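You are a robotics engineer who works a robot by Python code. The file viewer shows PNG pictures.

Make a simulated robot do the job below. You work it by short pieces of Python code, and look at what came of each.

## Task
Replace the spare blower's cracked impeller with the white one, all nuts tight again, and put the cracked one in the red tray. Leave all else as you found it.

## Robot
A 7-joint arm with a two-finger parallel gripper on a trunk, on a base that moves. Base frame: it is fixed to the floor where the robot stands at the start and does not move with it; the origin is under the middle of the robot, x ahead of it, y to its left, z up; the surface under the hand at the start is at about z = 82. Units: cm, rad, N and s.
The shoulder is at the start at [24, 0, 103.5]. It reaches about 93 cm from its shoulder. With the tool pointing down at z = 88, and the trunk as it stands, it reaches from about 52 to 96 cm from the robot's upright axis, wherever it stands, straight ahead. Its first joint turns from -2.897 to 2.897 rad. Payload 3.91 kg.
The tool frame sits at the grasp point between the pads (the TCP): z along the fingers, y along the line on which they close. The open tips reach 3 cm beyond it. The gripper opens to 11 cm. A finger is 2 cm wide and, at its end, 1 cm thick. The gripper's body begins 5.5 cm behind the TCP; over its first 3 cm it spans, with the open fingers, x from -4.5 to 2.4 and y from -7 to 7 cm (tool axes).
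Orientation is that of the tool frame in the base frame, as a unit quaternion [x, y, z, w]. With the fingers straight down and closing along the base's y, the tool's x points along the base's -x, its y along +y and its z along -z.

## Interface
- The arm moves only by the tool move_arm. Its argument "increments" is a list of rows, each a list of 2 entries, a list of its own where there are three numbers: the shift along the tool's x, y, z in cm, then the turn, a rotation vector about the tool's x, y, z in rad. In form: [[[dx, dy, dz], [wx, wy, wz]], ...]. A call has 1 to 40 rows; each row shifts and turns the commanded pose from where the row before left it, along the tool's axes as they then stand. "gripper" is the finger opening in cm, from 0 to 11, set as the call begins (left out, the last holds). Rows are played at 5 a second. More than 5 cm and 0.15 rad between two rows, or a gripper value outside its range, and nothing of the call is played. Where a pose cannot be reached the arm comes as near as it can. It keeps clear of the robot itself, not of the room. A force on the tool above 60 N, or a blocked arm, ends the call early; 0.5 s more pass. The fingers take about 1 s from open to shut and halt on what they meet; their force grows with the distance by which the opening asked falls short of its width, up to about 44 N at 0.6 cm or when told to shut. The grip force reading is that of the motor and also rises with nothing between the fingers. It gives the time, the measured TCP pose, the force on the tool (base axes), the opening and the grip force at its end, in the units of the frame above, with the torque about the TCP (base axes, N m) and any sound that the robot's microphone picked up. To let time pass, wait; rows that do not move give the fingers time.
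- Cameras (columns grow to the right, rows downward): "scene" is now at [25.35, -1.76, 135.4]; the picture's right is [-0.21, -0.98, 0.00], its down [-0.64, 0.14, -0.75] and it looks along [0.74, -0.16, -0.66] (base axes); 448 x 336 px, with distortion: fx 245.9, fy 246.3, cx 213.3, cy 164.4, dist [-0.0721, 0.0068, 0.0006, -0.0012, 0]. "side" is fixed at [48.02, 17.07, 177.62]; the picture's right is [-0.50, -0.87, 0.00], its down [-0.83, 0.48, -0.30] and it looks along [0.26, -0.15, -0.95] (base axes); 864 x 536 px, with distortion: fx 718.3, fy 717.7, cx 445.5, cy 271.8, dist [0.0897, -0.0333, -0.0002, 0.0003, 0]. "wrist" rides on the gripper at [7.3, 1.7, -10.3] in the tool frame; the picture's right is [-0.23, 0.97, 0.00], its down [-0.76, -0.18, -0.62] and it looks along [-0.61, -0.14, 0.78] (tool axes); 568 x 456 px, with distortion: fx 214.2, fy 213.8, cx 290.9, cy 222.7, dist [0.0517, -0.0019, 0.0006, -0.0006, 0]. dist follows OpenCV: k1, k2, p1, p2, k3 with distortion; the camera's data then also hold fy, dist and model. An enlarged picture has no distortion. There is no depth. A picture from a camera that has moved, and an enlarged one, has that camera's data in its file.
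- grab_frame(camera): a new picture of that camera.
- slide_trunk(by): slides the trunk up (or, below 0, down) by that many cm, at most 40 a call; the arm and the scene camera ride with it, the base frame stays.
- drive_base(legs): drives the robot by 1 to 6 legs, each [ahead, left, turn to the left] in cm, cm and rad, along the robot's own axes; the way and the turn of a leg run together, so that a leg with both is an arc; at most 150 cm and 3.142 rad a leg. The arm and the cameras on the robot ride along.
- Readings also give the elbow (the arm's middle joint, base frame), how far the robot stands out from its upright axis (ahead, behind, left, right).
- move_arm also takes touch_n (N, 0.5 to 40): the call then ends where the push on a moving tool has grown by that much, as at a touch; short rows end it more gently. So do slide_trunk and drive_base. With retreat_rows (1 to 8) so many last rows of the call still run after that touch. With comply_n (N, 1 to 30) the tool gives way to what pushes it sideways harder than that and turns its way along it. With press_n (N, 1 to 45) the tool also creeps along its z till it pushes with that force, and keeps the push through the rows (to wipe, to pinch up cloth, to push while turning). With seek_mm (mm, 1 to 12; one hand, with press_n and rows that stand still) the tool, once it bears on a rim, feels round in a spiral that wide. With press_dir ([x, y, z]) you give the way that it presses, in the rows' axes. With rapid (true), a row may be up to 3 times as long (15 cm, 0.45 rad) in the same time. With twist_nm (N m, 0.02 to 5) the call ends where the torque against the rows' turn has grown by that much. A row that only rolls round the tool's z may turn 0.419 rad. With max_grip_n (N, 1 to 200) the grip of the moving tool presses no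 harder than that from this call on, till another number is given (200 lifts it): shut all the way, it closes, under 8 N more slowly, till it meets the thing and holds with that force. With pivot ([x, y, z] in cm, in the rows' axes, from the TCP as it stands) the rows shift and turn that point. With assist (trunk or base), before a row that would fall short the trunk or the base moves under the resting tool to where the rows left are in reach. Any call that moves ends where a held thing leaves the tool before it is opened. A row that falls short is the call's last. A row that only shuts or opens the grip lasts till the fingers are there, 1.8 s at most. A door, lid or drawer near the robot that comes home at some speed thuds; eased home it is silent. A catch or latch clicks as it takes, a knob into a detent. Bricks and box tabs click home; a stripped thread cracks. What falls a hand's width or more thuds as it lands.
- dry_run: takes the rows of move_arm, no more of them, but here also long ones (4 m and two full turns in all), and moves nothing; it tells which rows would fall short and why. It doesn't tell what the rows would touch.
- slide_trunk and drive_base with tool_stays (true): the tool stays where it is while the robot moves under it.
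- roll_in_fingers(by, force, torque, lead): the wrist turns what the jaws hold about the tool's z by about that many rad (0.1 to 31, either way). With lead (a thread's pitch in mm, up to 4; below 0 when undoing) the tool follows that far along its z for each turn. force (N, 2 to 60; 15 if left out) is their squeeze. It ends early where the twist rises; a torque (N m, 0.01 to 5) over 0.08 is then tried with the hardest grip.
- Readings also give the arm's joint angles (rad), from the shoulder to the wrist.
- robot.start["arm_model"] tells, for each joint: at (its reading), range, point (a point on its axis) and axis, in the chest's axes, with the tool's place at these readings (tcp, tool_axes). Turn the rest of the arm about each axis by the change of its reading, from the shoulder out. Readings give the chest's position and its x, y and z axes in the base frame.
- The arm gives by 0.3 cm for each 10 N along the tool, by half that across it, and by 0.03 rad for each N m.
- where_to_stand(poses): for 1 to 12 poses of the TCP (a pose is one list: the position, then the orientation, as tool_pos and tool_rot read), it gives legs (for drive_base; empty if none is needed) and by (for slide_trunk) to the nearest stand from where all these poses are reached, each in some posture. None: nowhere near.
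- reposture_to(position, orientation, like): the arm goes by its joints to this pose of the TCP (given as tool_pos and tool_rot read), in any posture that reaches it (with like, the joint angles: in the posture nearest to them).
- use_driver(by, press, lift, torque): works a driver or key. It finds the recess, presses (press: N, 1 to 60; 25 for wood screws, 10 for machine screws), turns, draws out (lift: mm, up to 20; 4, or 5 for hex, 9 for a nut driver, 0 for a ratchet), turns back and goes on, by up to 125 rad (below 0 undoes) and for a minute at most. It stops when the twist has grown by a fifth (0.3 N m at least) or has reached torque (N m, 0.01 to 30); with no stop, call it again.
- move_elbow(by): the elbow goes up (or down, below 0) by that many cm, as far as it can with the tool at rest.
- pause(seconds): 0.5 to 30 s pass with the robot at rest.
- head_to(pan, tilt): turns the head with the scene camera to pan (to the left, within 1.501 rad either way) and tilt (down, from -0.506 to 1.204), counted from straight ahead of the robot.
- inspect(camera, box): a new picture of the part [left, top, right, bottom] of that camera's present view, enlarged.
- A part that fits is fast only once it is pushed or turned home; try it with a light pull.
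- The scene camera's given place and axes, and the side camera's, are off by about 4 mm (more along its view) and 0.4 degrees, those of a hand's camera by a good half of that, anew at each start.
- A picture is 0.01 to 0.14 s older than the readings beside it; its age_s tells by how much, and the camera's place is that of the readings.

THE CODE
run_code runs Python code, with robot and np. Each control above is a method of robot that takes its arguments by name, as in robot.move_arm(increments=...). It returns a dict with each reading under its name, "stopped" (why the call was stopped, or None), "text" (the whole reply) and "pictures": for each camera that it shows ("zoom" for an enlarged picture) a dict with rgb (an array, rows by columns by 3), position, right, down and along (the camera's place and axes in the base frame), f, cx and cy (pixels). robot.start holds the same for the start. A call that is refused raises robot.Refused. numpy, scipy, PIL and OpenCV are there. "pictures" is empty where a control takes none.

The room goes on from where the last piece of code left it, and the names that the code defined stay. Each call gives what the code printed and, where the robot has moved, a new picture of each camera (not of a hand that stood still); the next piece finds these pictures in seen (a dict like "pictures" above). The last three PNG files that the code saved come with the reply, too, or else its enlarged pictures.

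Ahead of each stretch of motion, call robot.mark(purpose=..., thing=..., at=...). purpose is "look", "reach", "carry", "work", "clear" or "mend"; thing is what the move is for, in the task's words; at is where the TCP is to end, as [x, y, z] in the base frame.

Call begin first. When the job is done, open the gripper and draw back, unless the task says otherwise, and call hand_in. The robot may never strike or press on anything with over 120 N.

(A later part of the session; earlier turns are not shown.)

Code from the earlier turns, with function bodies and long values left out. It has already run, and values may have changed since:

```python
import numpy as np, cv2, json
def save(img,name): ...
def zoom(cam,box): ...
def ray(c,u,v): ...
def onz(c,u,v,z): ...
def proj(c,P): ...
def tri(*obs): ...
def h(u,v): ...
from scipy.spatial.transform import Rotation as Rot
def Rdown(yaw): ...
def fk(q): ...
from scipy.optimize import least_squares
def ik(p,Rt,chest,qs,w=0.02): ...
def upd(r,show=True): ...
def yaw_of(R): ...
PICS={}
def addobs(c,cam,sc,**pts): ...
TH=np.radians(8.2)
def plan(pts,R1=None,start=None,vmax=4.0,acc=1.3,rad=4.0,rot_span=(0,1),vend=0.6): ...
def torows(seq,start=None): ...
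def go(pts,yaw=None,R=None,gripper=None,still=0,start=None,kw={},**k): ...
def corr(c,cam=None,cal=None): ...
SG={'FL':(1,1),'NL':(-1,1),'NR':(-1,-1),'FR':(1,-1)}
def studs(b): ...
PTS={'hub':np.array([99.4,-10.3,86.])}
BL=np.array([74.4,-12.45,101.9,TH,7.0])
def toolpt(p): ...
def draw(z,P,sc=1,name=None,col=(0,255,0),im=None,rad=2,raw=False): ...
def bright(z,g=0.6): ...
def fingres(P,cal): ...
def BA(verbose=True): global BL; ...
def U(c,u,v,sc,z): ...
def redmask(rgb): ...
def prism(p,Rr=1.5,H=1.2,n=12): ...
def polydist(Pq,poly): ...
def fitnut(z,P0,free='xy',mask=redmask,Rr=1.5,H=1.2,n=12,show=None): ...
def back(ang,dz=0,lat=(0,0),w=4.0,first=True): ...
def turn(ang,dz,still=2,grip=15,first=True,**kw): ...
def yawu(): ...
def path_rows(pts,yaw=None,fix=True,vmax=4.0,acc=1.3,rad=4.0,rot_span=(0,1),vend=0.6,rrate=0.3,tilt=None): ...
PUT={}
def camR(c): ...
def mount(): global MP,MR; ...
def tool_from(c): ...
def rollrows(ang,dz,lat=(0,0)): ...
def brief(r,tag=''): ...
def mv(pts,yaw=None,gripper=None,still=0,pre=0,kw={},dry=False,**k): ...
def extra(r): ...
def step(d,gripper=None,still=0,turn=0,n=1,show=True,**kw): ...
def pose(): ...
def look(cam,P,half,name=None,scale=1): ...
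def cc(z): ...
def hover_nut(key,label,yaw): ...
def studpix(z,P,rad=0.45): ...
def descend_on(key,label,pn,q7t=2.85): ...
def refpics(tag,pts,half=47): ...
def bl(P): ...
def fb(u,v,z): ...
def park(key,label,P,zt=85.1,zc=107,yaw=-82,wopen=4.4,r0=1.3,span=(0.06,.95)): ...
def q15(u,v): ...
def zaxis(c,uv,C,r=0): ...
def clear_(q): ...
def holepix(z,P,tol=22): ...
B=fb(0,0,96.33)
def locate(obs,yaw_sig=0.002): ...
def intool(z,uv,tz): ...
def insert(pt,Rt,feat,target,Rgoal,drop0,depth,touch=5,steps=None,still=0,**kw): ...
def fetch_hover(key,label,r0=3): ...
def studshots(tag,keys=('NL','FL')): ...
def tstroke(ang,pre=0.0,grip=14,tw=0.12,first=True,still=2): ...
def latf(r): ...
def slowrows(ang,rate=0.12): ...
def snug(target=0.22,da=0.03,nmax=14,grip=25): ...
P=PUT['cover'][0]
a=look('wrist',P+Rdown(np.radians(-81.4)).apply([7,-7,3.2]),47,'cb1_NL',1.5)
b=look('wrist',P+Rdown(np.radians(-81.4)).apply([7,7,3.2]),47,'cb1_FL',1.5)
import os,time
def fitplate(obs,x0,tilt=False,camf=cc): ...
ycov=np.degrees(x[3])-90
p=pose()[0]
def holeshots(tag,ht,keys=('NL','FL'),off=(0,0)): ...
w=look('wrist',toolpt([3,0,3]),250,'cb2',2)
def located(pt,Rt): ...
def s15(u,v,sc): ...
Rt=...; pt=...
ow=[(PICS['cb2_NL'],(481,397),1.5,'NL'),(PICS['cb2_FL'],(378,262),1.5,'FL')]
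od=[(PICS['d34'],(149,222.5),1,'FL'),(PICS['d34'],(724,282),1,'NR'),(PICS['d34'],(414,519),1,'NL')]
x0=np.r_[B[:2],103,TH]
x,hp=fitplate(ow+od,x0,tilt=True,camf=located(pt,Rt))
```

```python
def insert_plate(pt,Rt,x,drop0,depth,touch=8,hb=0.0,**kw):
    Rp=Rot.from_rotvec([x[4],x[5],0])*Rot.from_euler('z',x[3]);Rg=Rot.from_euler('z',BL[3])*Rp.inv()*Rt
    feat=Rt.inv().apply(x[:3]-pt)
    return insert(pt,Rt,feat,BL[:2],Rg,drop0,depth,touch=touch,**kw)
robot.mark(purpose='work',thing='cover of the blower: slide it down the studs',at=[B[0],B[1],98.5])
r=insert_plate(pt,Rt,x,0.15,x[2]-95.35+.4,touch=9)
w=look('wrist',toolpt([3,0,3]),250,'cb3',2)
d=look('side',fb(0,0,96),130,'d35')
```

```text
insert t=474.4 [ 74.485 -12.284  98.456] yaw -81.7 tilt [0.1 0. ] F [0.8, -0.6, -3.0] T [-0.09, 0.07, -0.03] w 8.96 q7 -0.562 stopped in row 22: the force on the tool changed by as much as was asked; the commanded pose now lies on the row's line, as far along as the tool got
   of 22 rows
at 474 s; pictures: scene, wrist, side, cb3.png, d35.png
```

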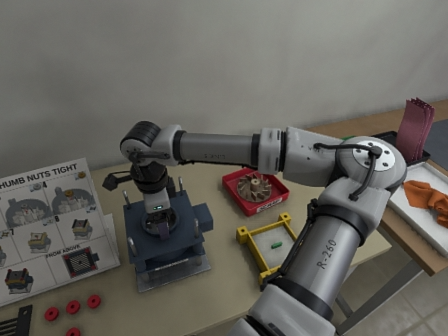

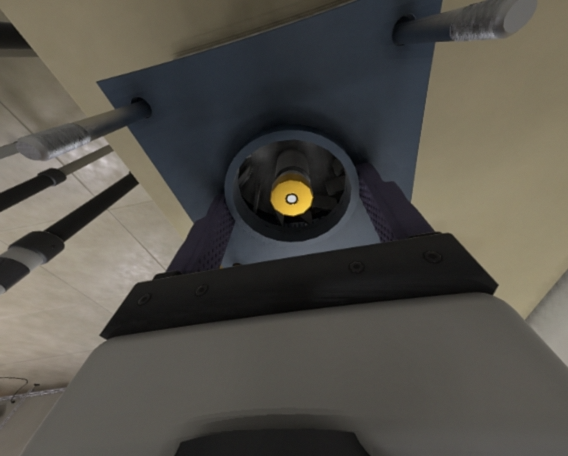

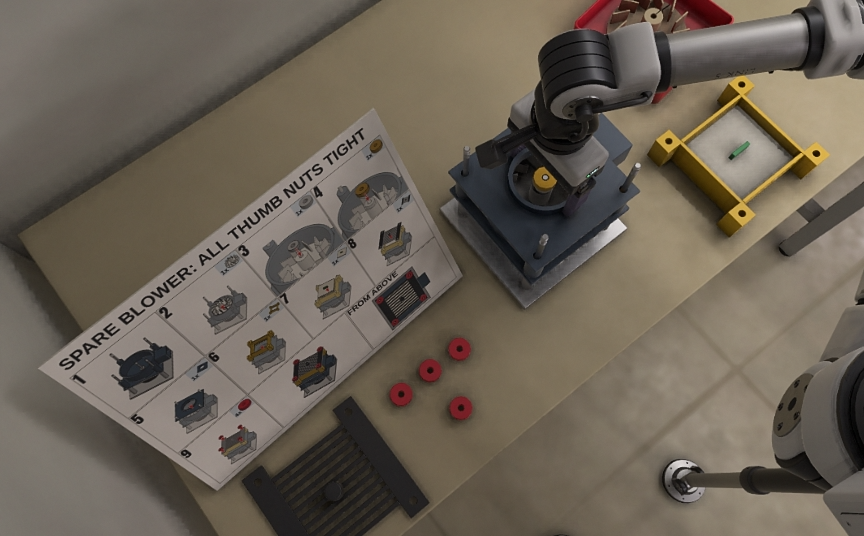

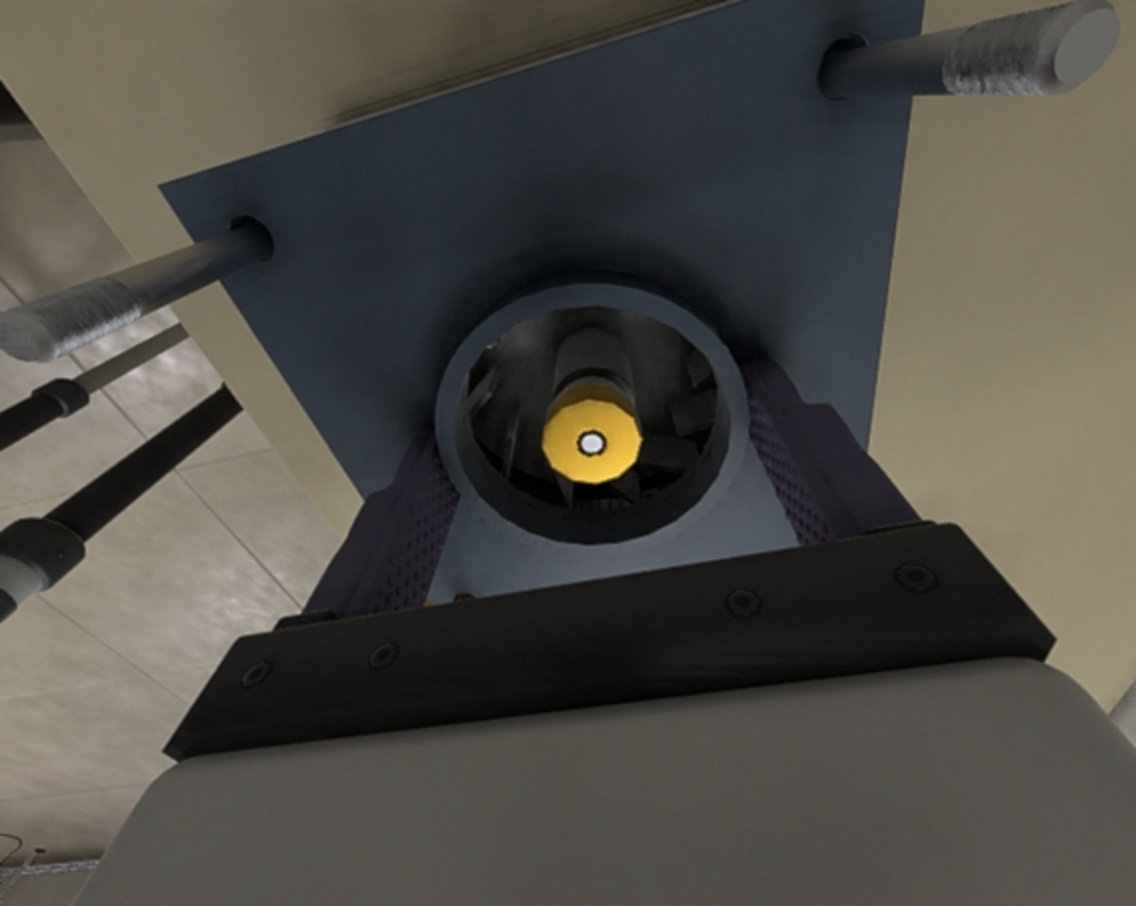

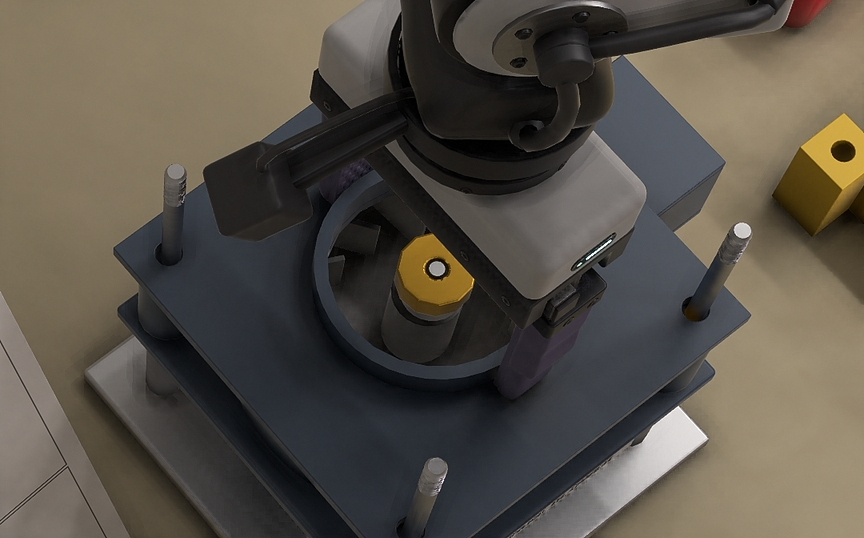

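```python
robot.mark(purpose='clear',thing='cover of the blower',at=[B[0],B[1],107])
step([0,0,-.06],gripper=10.3,still=2)
step([0,0,2.2],n=2)
P=PUT['frame'][0];p=pose()[0]
robot.mark(purpose='reach',thing='yellow filter frame',at=list(P))
mv([[p[0],p[1],107.5],[P[0],P[1],107],[P[0],P[1],91.8]],yaw=-81.5,rad=[2.5,8],gripper=3.0,vend=1.0)
w=look('wrist',fb(-8,-25,86.7),230,'fb1',2)
d=look('side',fb(-11,-28,86.7),110,'d36')
```

```text
step t=475.3 [ 74.457 -12.264  98.406] yaw -81.7 tilt [0.1 0. ] F [0.42, -0.39, 0.25] T [-0.02, 0.01, -0.02] w 10.37 q7 -0.56 
step t=476.1 [ 74.503 -12.379 100.56 ] yaw -81.6 tilt [ 0.1 -0. ] F [-0.2, -0.3, -0.2] T [-0.02, 0.0, -0.02] w 10.37 q7 -0.572 
mv t=479.5 [ 73.417 -40.583  91.879] yaw -81.6 tilt [-0.1  0.2] F [0.0, -0.5, -0.1] T [0.01, 0.0, 0.01] w 3.46 q7 -1.307 
   rows 14 err [-0.086  0.089  0.079] joints [1.56, 1.56, -1.599, 1.972, -1.588, 1.55, -1.307] elbow [39.04, -52.02, 113.18]
at 480 s; pictures: scene, wrist, side, fb1.png, d36.png
```

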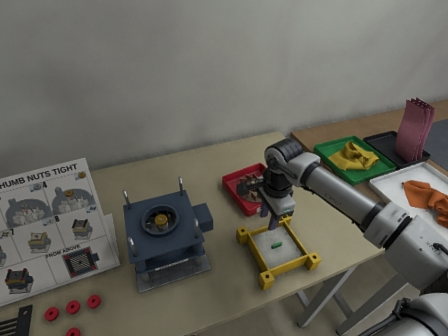

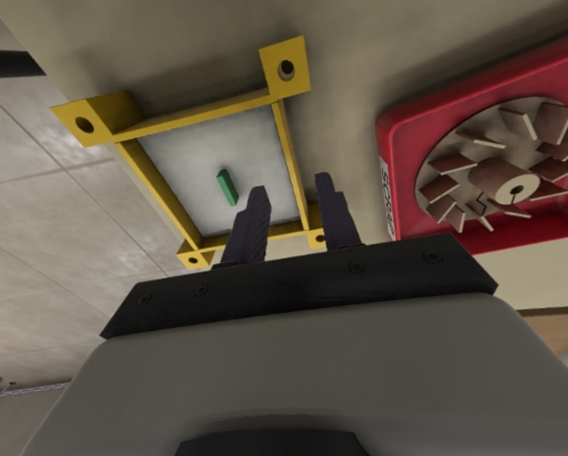

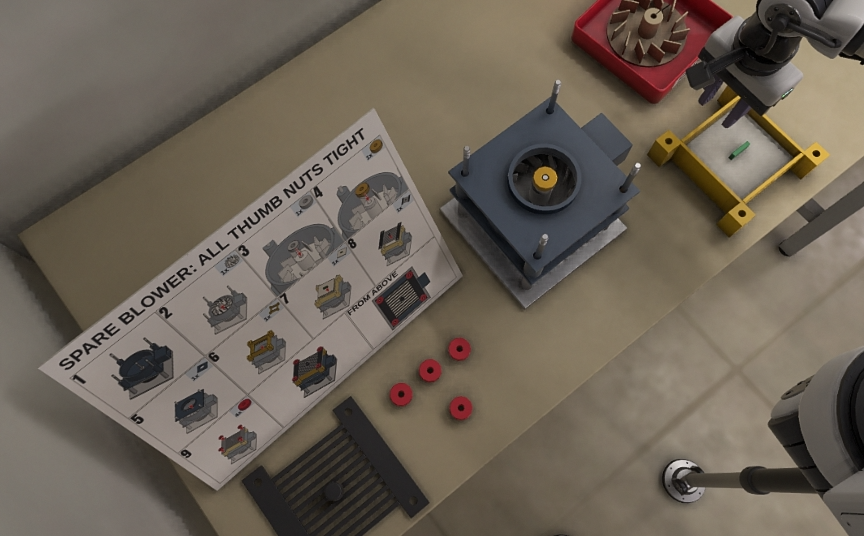

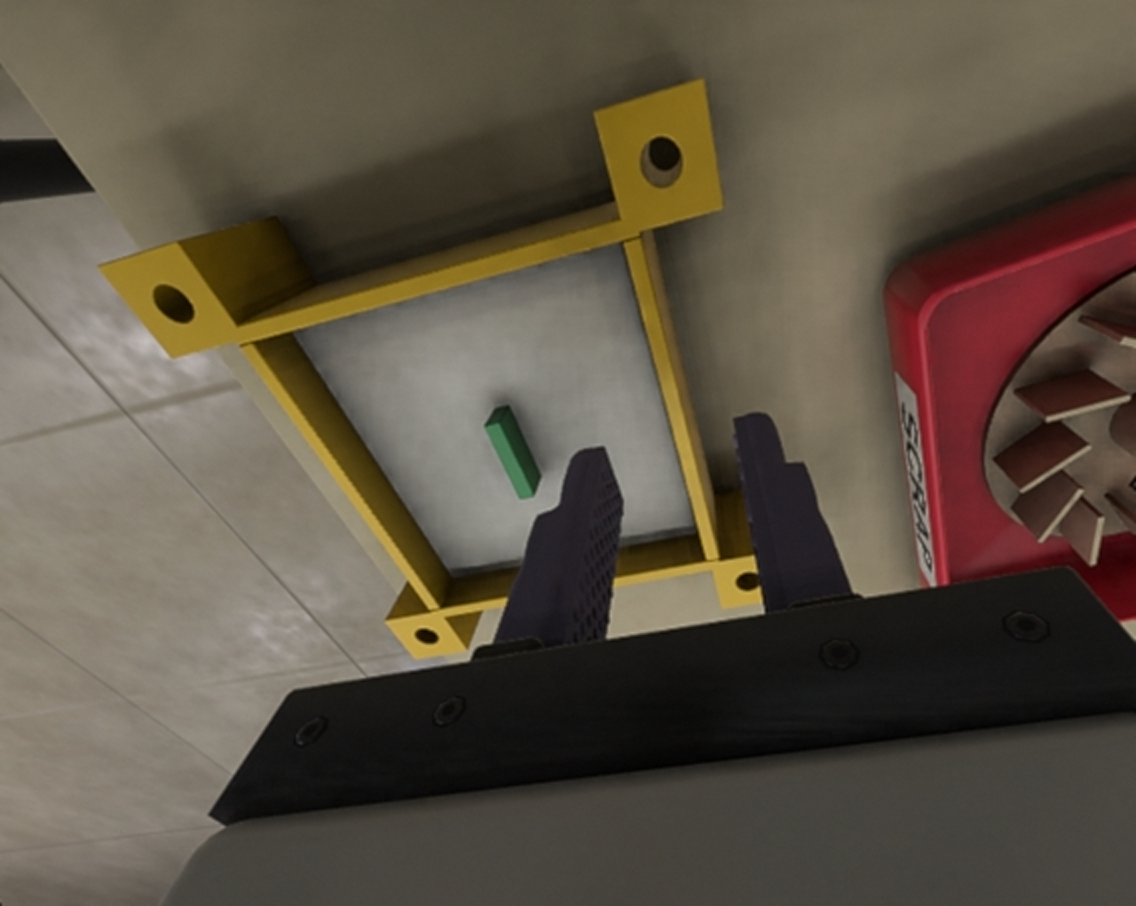

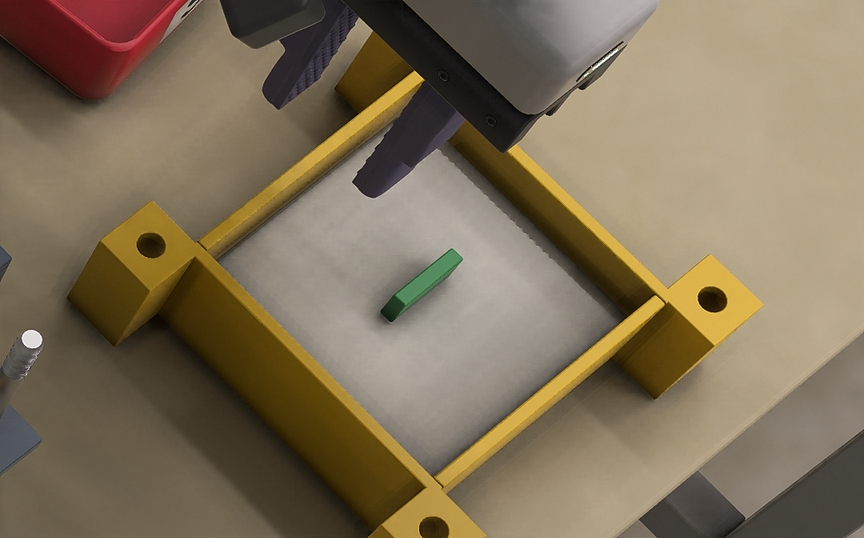

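```python
w=PICS['fb1']
x,_=fitplate([(w,(173,303),2,'NL'),(w,(662,162),2,'FL'),(w,(426,636),2,'NR'),(w,(748,581),2,'FR')],np.r_[fb(-11,-28,86.7),TH])
W=x[:3]+np.array([np.cos(x[3])*5.78,np.sin(x[3])*5.78,1.7]);print(W)
mv([[W[0],W[1],90.3],W],yaw=np.degrees(x[3])-90,vmax=1.2,rad=.4,gripper=2.4)
r=step([0,0,0],gripper=0,max_grip_n=200)
W2=fb(5.78,0,109.0)
robot.mark(purpose='carry',thing='yellow filter frame with the filter',at=[W2[0],W2[1],101.7])
p=pose()[0]
mv([[p[0],p[1],110.3],[W2[0],W2[1],110.3],W2],yaw=np.degrees(BL[3])-90,rad=[7,1.0],vmax=3.0,acc=0.9)
holeshots('fb2',1.7,off=(0,-5.78))
w=look('wrist',toolpt([3,-4,2]),250,'fb2',2)
d=look('side',fb(0,0,105),135,'d37')
os.utime('fb2_h.png')
```

```text
plate [ 67.788 -41.615  86.516] [8.421] res 0.016
[ 73.505 -40.769  88.216]
mv t=480.7 [ 73.578 -40.758  88.136] yaw -81.4 tilt [ 0.2 -0. ] F [0.4, -0.5, 0.4] T [-0.03, -0.05, 0.02] w 2.36 q7 -1.312 
   rows 4 err [ 0.073  0.011 -0.08 ] joints [1.56, 1.518, -1.667, 1.962, -1.658, 1.496, -1.312] elbow [39.05, -51.83, 111.17]
step t=481.6 [ 73.578 -40.759  88.127] yaw -81.4 tilt [ 0.2 -0. ] F [0.03, 0.01, 0.15] T [0.0, 0.02, -0.01] w 0.42 q7 -1.312 
mv t=486.2 [ 80.292 -11.635 108.963] yaw -82.0 tilt [0.1 0.2] F [-0.3, -0.4, -2.5] T [0.03, -0.17, 0.02] w 0.41 q7 -0.705 
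   rows 20 err [ 0.015 -0.128 -0.037] joints [0.915, 1.934, -1.41, 1.883, -1.176, 1.602, -0.705] elbow [58.27, -40.21, 126.86]
at 486 s; pictures: scene, wrist, side, fb2.png, d37.png, fb2_h.png
```

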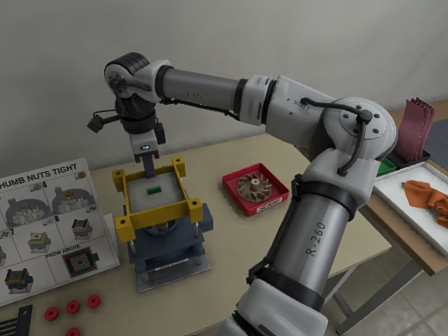

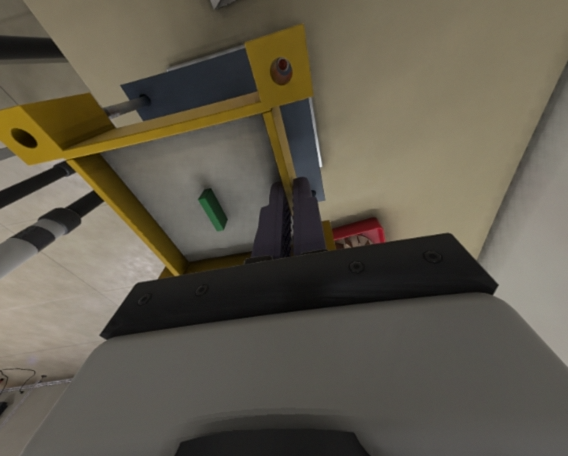

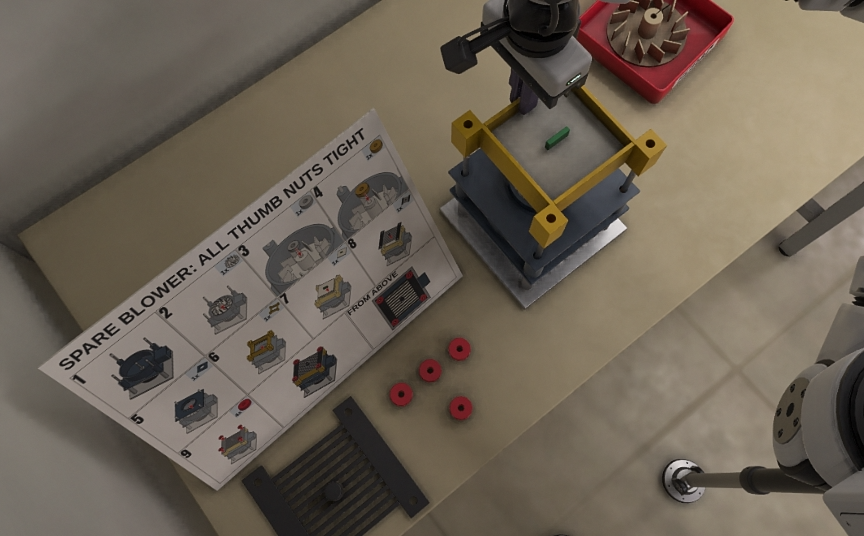

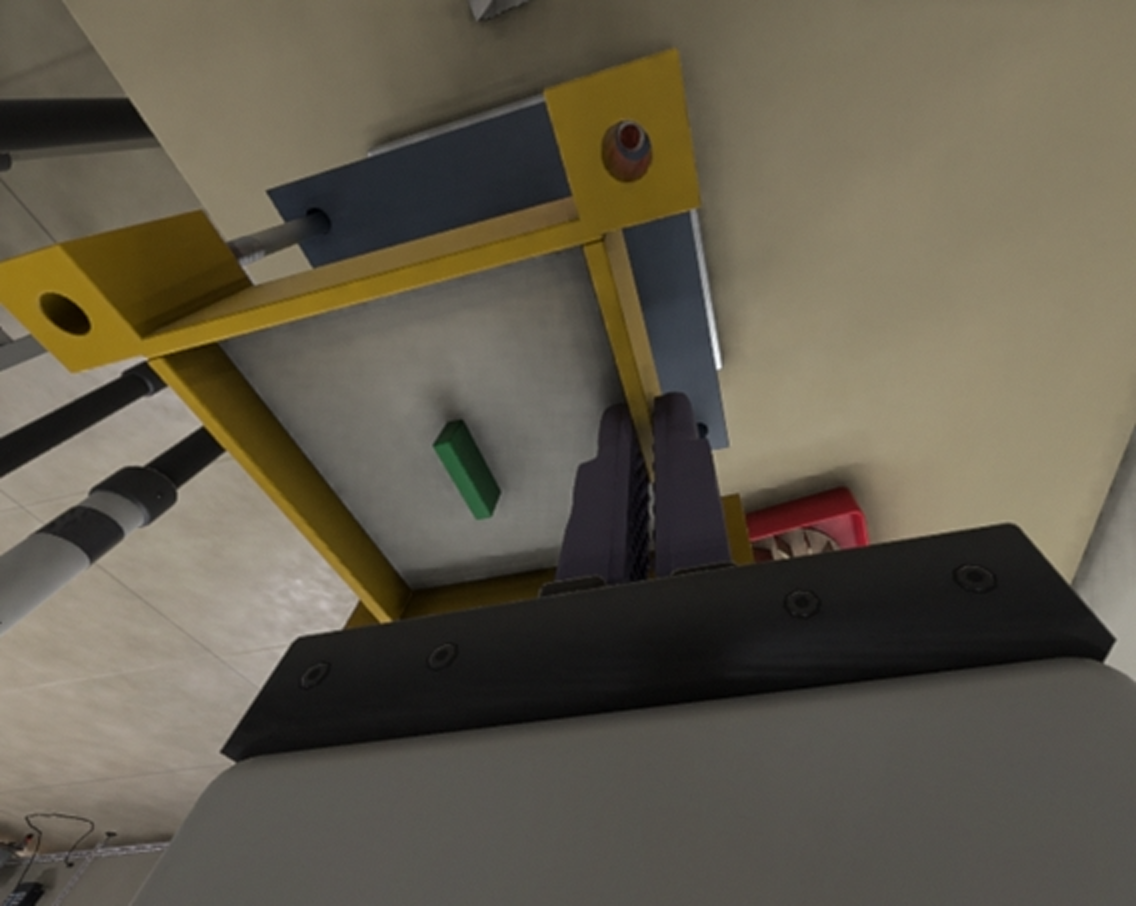

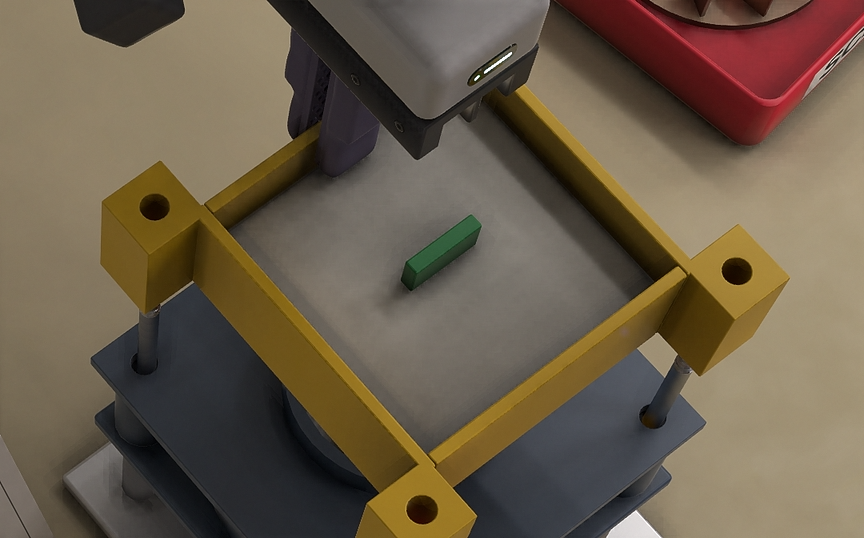

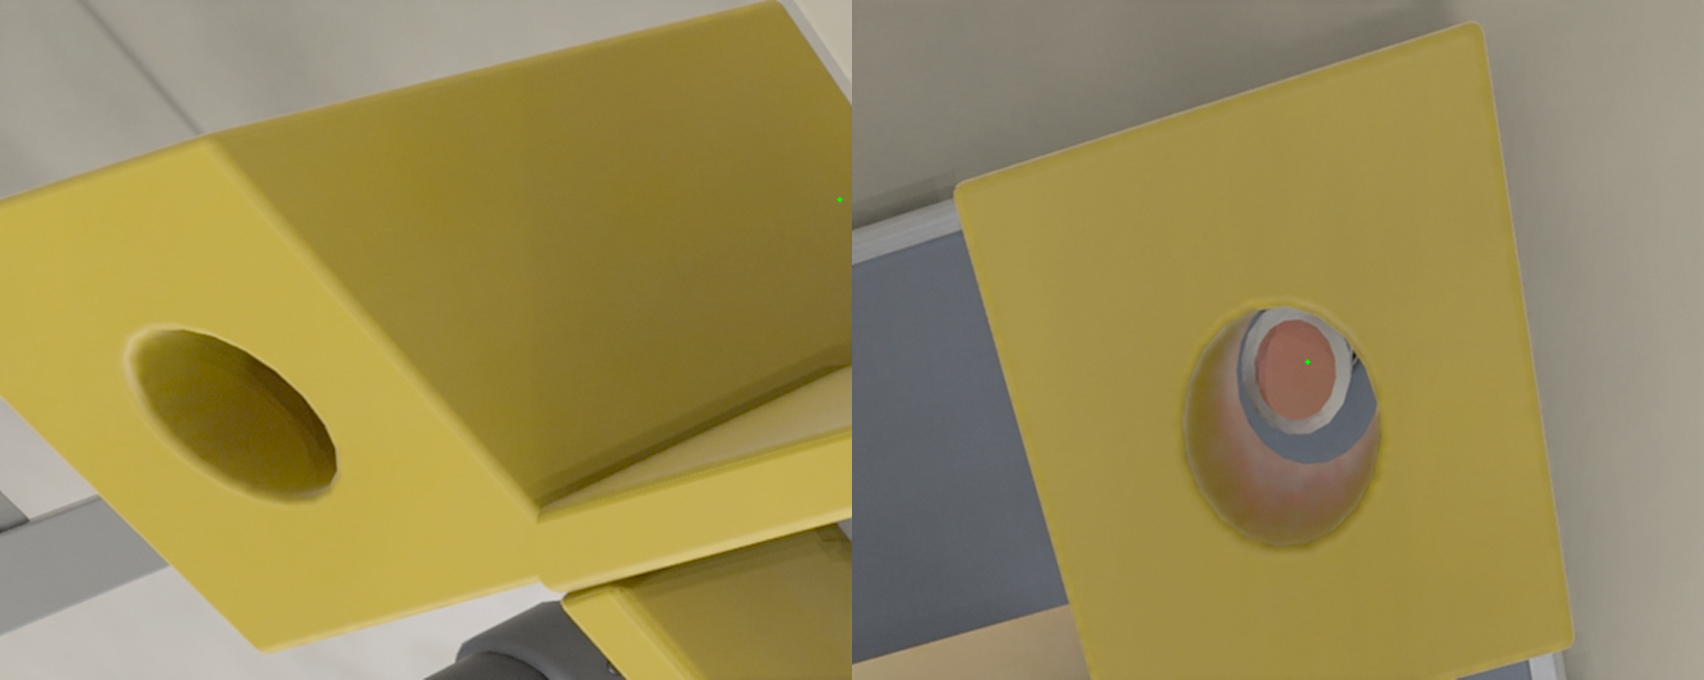

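```python
pt,Rt=locate([(PICS['fb2_FL'],(444,370),PTS['FL']),(PICS['fb2'],s15(317,221,2),np.r_[PTS['NL'][:2],95.35])])
ow=[(PICS['fb2_NL'],(232,414),1.5,'NL'),(PICS['fb2_FL'],(430,425),1.5,'FL')]
od=[(PICS['d37'],(154,207),1,'FL'),(PICS['d37'],(737,271),1,'NR'),(PICS['d37'],(422,510),1,'NL')]
x0=np.r_[B[:2],107.3,TH]
print(pt,BL[:2],np.degrees(BL[3]))
fitplate(ow,x0,camf=located(pt,Rt));fitplate(od,x0,camf=located(pt,Rt))
x,hp=fitplate(ow+od,x0,tilt=True,camf=located(pt,Rt))
Rp=Rot.from_rotvec([x[4],x[5],0])*Rot.from_euler('z',x[3])
for k in hp:print(k,hp[k]+Rp.apply([0,0,-4.65])-PTS[k])
cf=located(pt,Rt)(PICS['fb2_FL']);print('FL hole bottom seen',U(cf,1308-852,382,1.5,hp['FL'][2]-4.65)-PTS['FL'])
```

```text
locate: shift [ 0.124  0.041 -0.025] rot [-0.144 -0.015  0.304] res [-0.006 -0.025  0.006  0.023]
[ 80.398 -11.538 108.971] [ 74.557 -12.34 ] 8.284667647755779
   plate [ 74.645 -12.362 107.294] [8.299] res 0.0
   plate [ 74.565 -12.288 107.442] [8.001] res 0.025
   plate [ 74.627 -12.356 107.303] [ 8.251  0.332 -0.491] res 0.033
FL [0.112 0.005 0.857]
NL [0.116 0.014 0.726]
NR [0.107 0.017 0.663]
FR [0.104 0.008 0.794]
FL hole bottom seen [ 0.107 -0.057  0.856]
at 486 s; pictures: none, as the robot has not moved
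```

```python
xb=x.copy();xb[:3]=x[:3]+Rp.apply([0,0,-4.65])+[-.01,-.01,0]
robot.mark(purpose='work',thing='yellow filter frame: slide it down the studs',at=[W2[0],W2[1],101.7])
r=insert_plate(pt,Rt,xb,0.15,x[2]-100.0+.4,touch=9)
w=look('wrist',toolpt([3,-4,2]),250,'fb3',2)
d=look('side',fb(0,0,99),130,'d38')
```

```text
insert t=490.8 [ 80.296 -11.631 101.487] yaw -82.1 tilt [-0.5 -0.1] F [-1.9, -1.0, 4.4] T [0.11, -0.21, -0.05] w 0.41 q7 -0.67 
   of 22 rows
at 491 s; pictures: scene, wrist, side, fb3.png, d38.png
```

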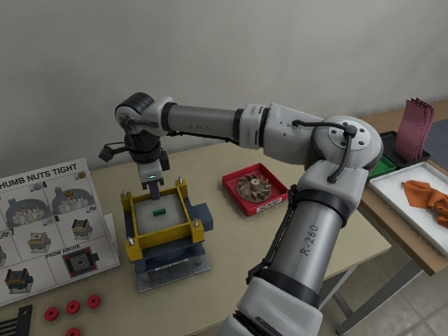

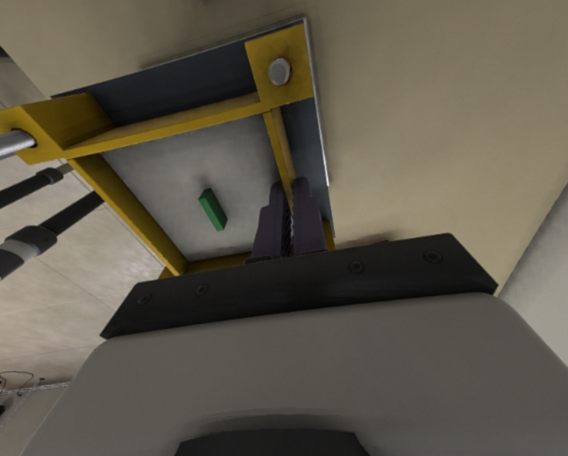

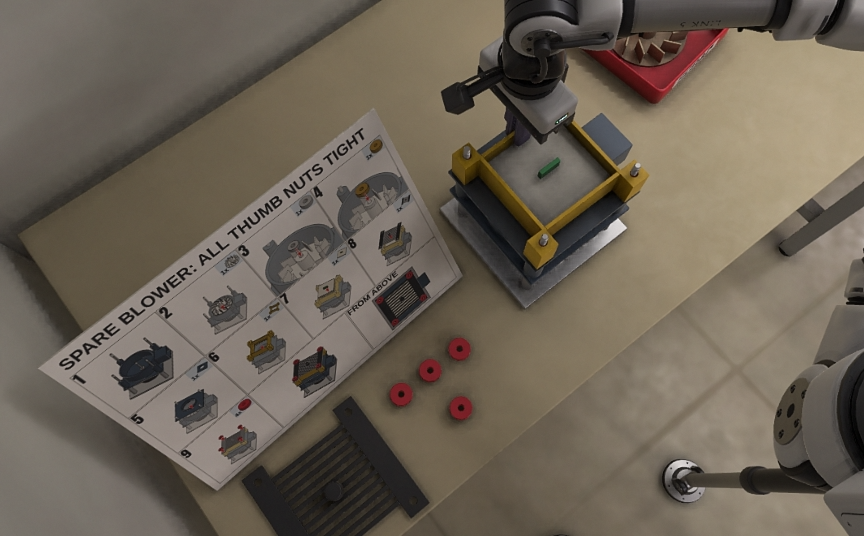

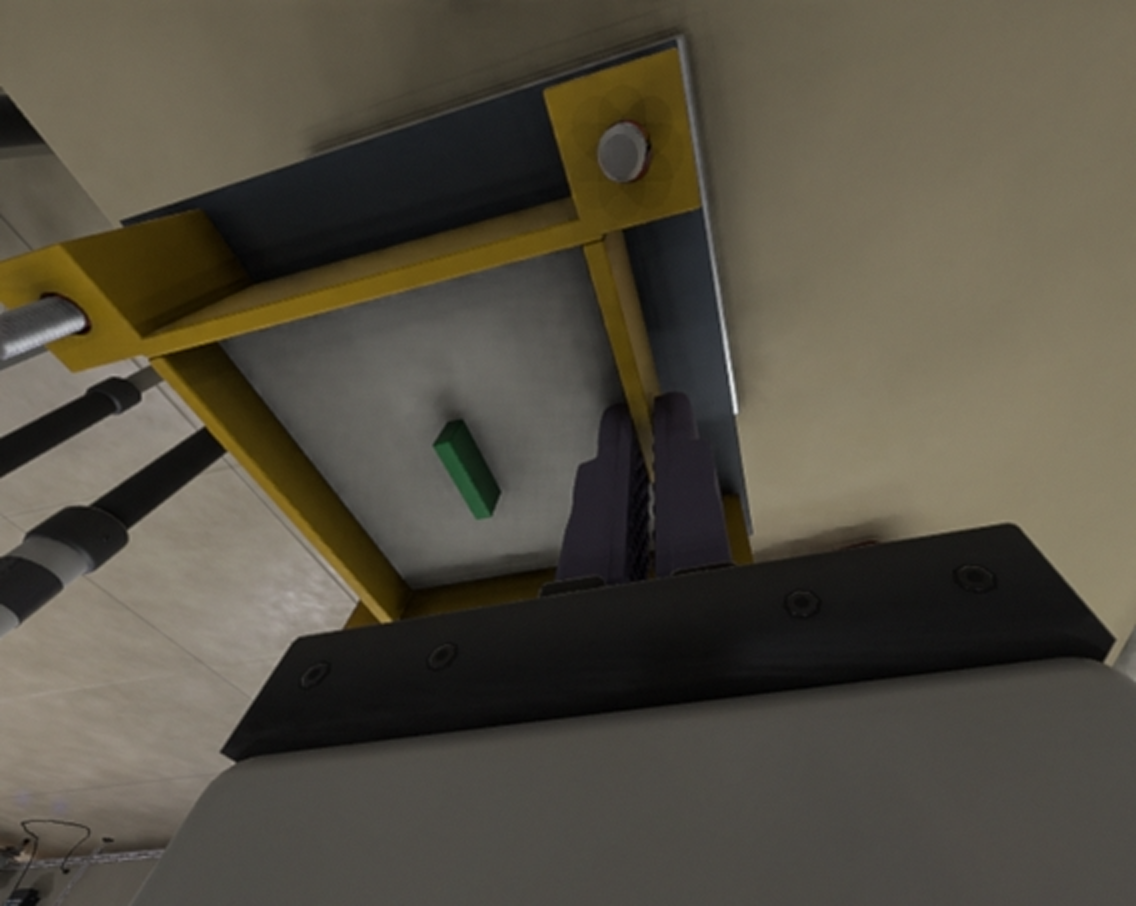

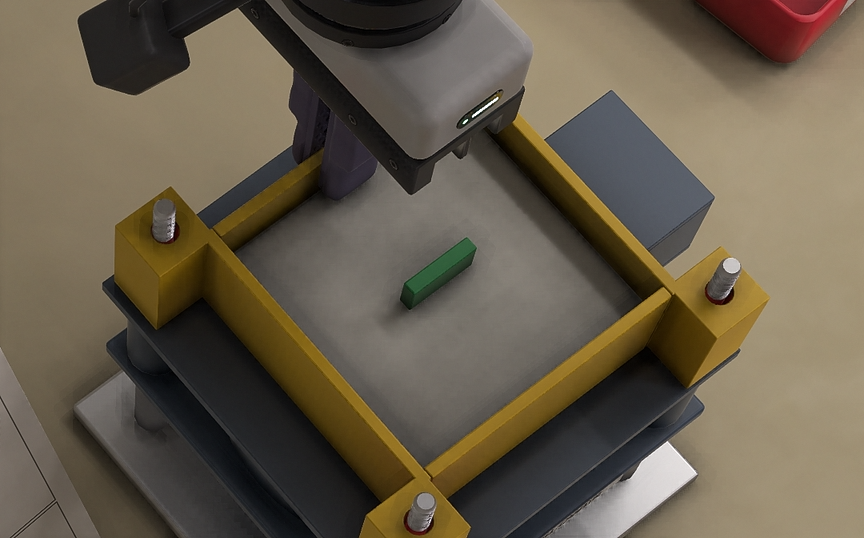

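```python
robot.mark(purpose='clear',thing='yellow filter frame',at=[W2[0],W2[1],108])
step([0,0,0],gripper=2.8)
P=PUT['grille'][0];p=pose()[0]
robot.mark(purpose='reach',thing='grille knob',at=list(P))
mv([[p[0],p[1],108.5],[P[0],P[1],107.5],[P[0],P[1],89.0]],yaw=-81.9,rad=[2.5,9],gripper=3.8)
w=look('wrist',[P[0],P[1]+2,82.5],200,'gb1',2)
save(cv2.resize(bright(w,.5)['rgb'],None,fx=2,fy=2,interpolation=cv2.INTER_CUBIC),'gb1.png')
```

```text
step t=492.0 [ 80.339 -11.584 101.499] yaw -82.0 tilt [-0.4 -0.1] F [-0.01, -0.13, -0.72] T [0.03, 0.02, 0.0] w 2.85 q7 -0.672 
mv t=496.5 [55.396 28.9   88.57 ] yaw -82.0 tilt [ 0.1 -0.2] F [0.1, 0.8, 0.1] T [0.02, 0.02, 0.01] w 3.84 q7 0.354 
   rows 20 err [-0.258 -0.28  -0.43 ] joints [-0.258, 1.716, -1.799, 1.834, -1.485, 1.318, 0.354] elbow [68.67, -3.59, 117.97]
at 496 s; pictures: scene, wrist, side, gb1.png
```

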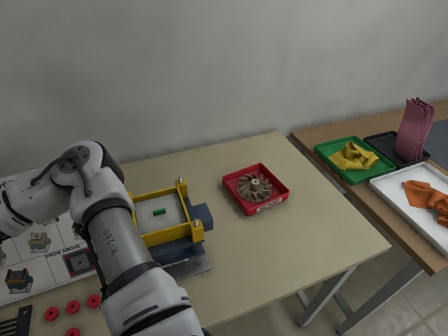

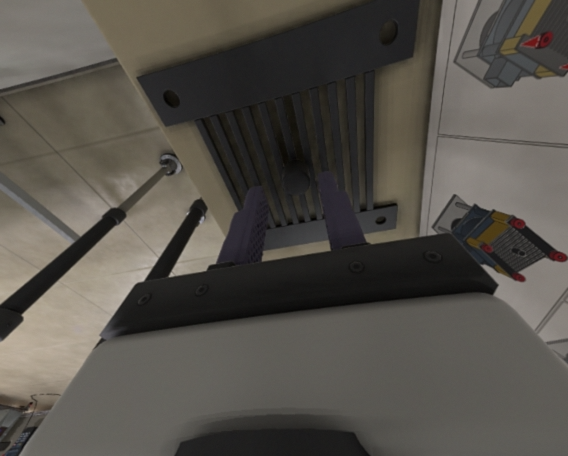

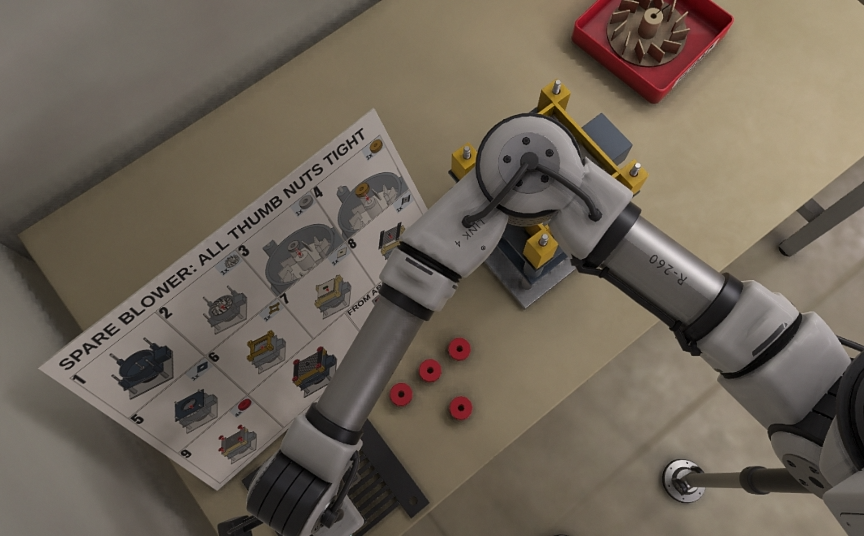

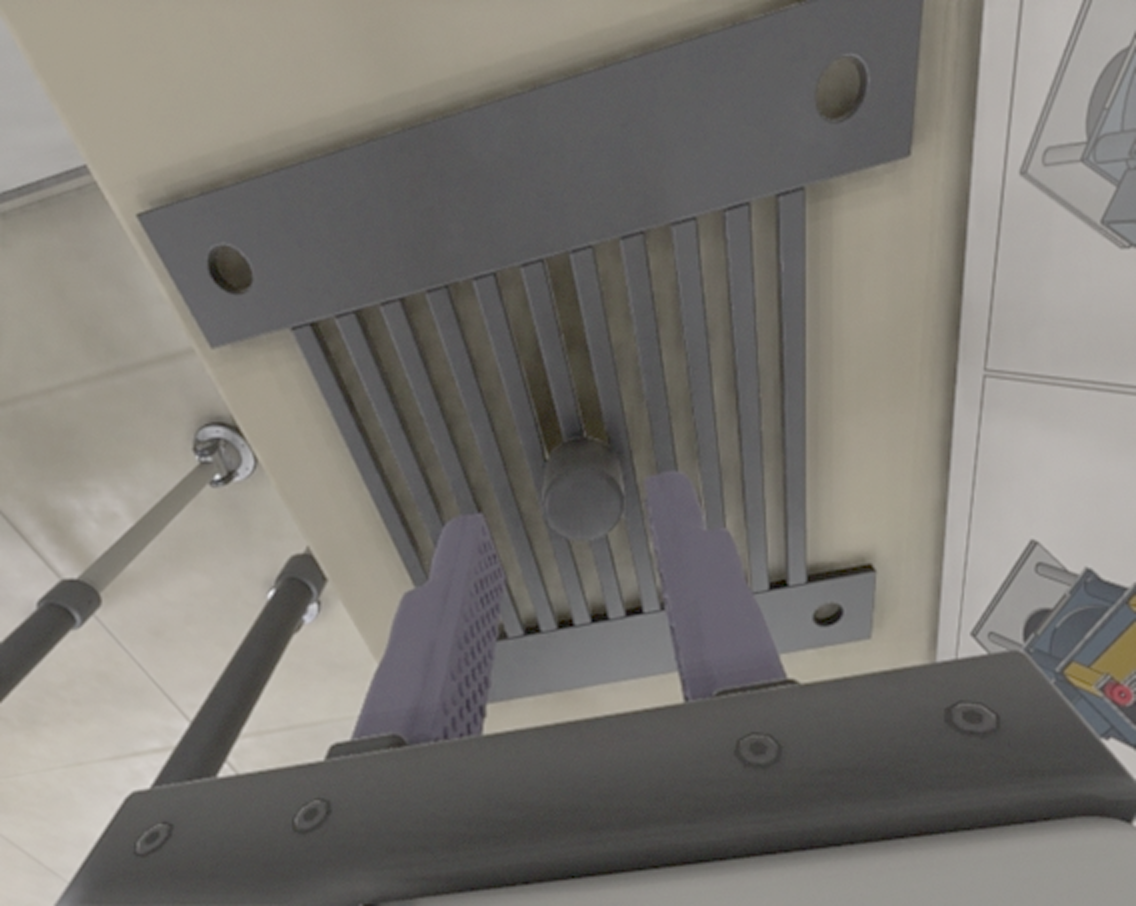

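```python
w=PICS['gb1']
x,_=fitplate([(w,(230,269),2,'NL'),(w,(841,88),2,'FL'),(w,(828,614),2,'FR')],np.r_[P[:2],82.4,TH])
mv([[x[0],x[1],87.6],[x[0],x[1],x[2]+3.35]],yaw=np.degrees(x[3])-90,vmax=1.2,rad=.4,gripper=3.4)
r=step([0,0,0],gripper=0,max_grip_n=40)
robot.mark(purpose='carry',thing='grille',at=[B[0],B[1],103.8])
p=pose()[0]
mv([[p[0],p[1],108],[B[0],B[1],108],[B[0],B[1],106.2]],yaw=np.degrees(BL[3])-90,rad=[8,1.2],vmax=3.4,acc=1.0)
holeshots('gb2',3.35)
d=look('side',fb(0,0,102),130,'d39');save(bright(d)['rgb'],'d39.png')
```

```text
plate [55.798 28.912 82.341] [8.126] res 0.008
mv t=497.5 [55.869 29.042 85.746] yaw -81.4 tilt [-0.5 -0.2] F [-0.1, -0.1, 0.9] T [0.0, -0.01, 0.01] w 3.46 q7 0.33 
   rows 3 err [0.072 0.13  0.055] joints [-0.265, 1.672, -1.843, 1.806, -1.524, 1.283, 0.33] elbow [68.87, -3.3, 116.14]
step t=498.3 [55.861 29.    85.776] yaw -81.4 tilt [-0.5 -0.3] F [0.1, -0.13, 0.21] T [-0.04, 0.07, 0.07] w 2.05 q7 0.328 
mv t=503.3 [ 74.291 -12.478 106.052] yaw -82.0 tilt [0.1 0.4] F [0.2, -0.3, -1.8] T [-0.02, -0.02, 0.02] w 2.05 q7 -0.557 
   rows 23 err [-0.266 -0.138 -0.148] joints [1.007, 1.756, -1.307, 2.119, -1.274, 1.689, -0.557] elbow [57.02, -43.43, 121.14]
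at 503 s; pictures: scene, wrist, side, gb2_FL.png, gb2_h.png, d39.png
```

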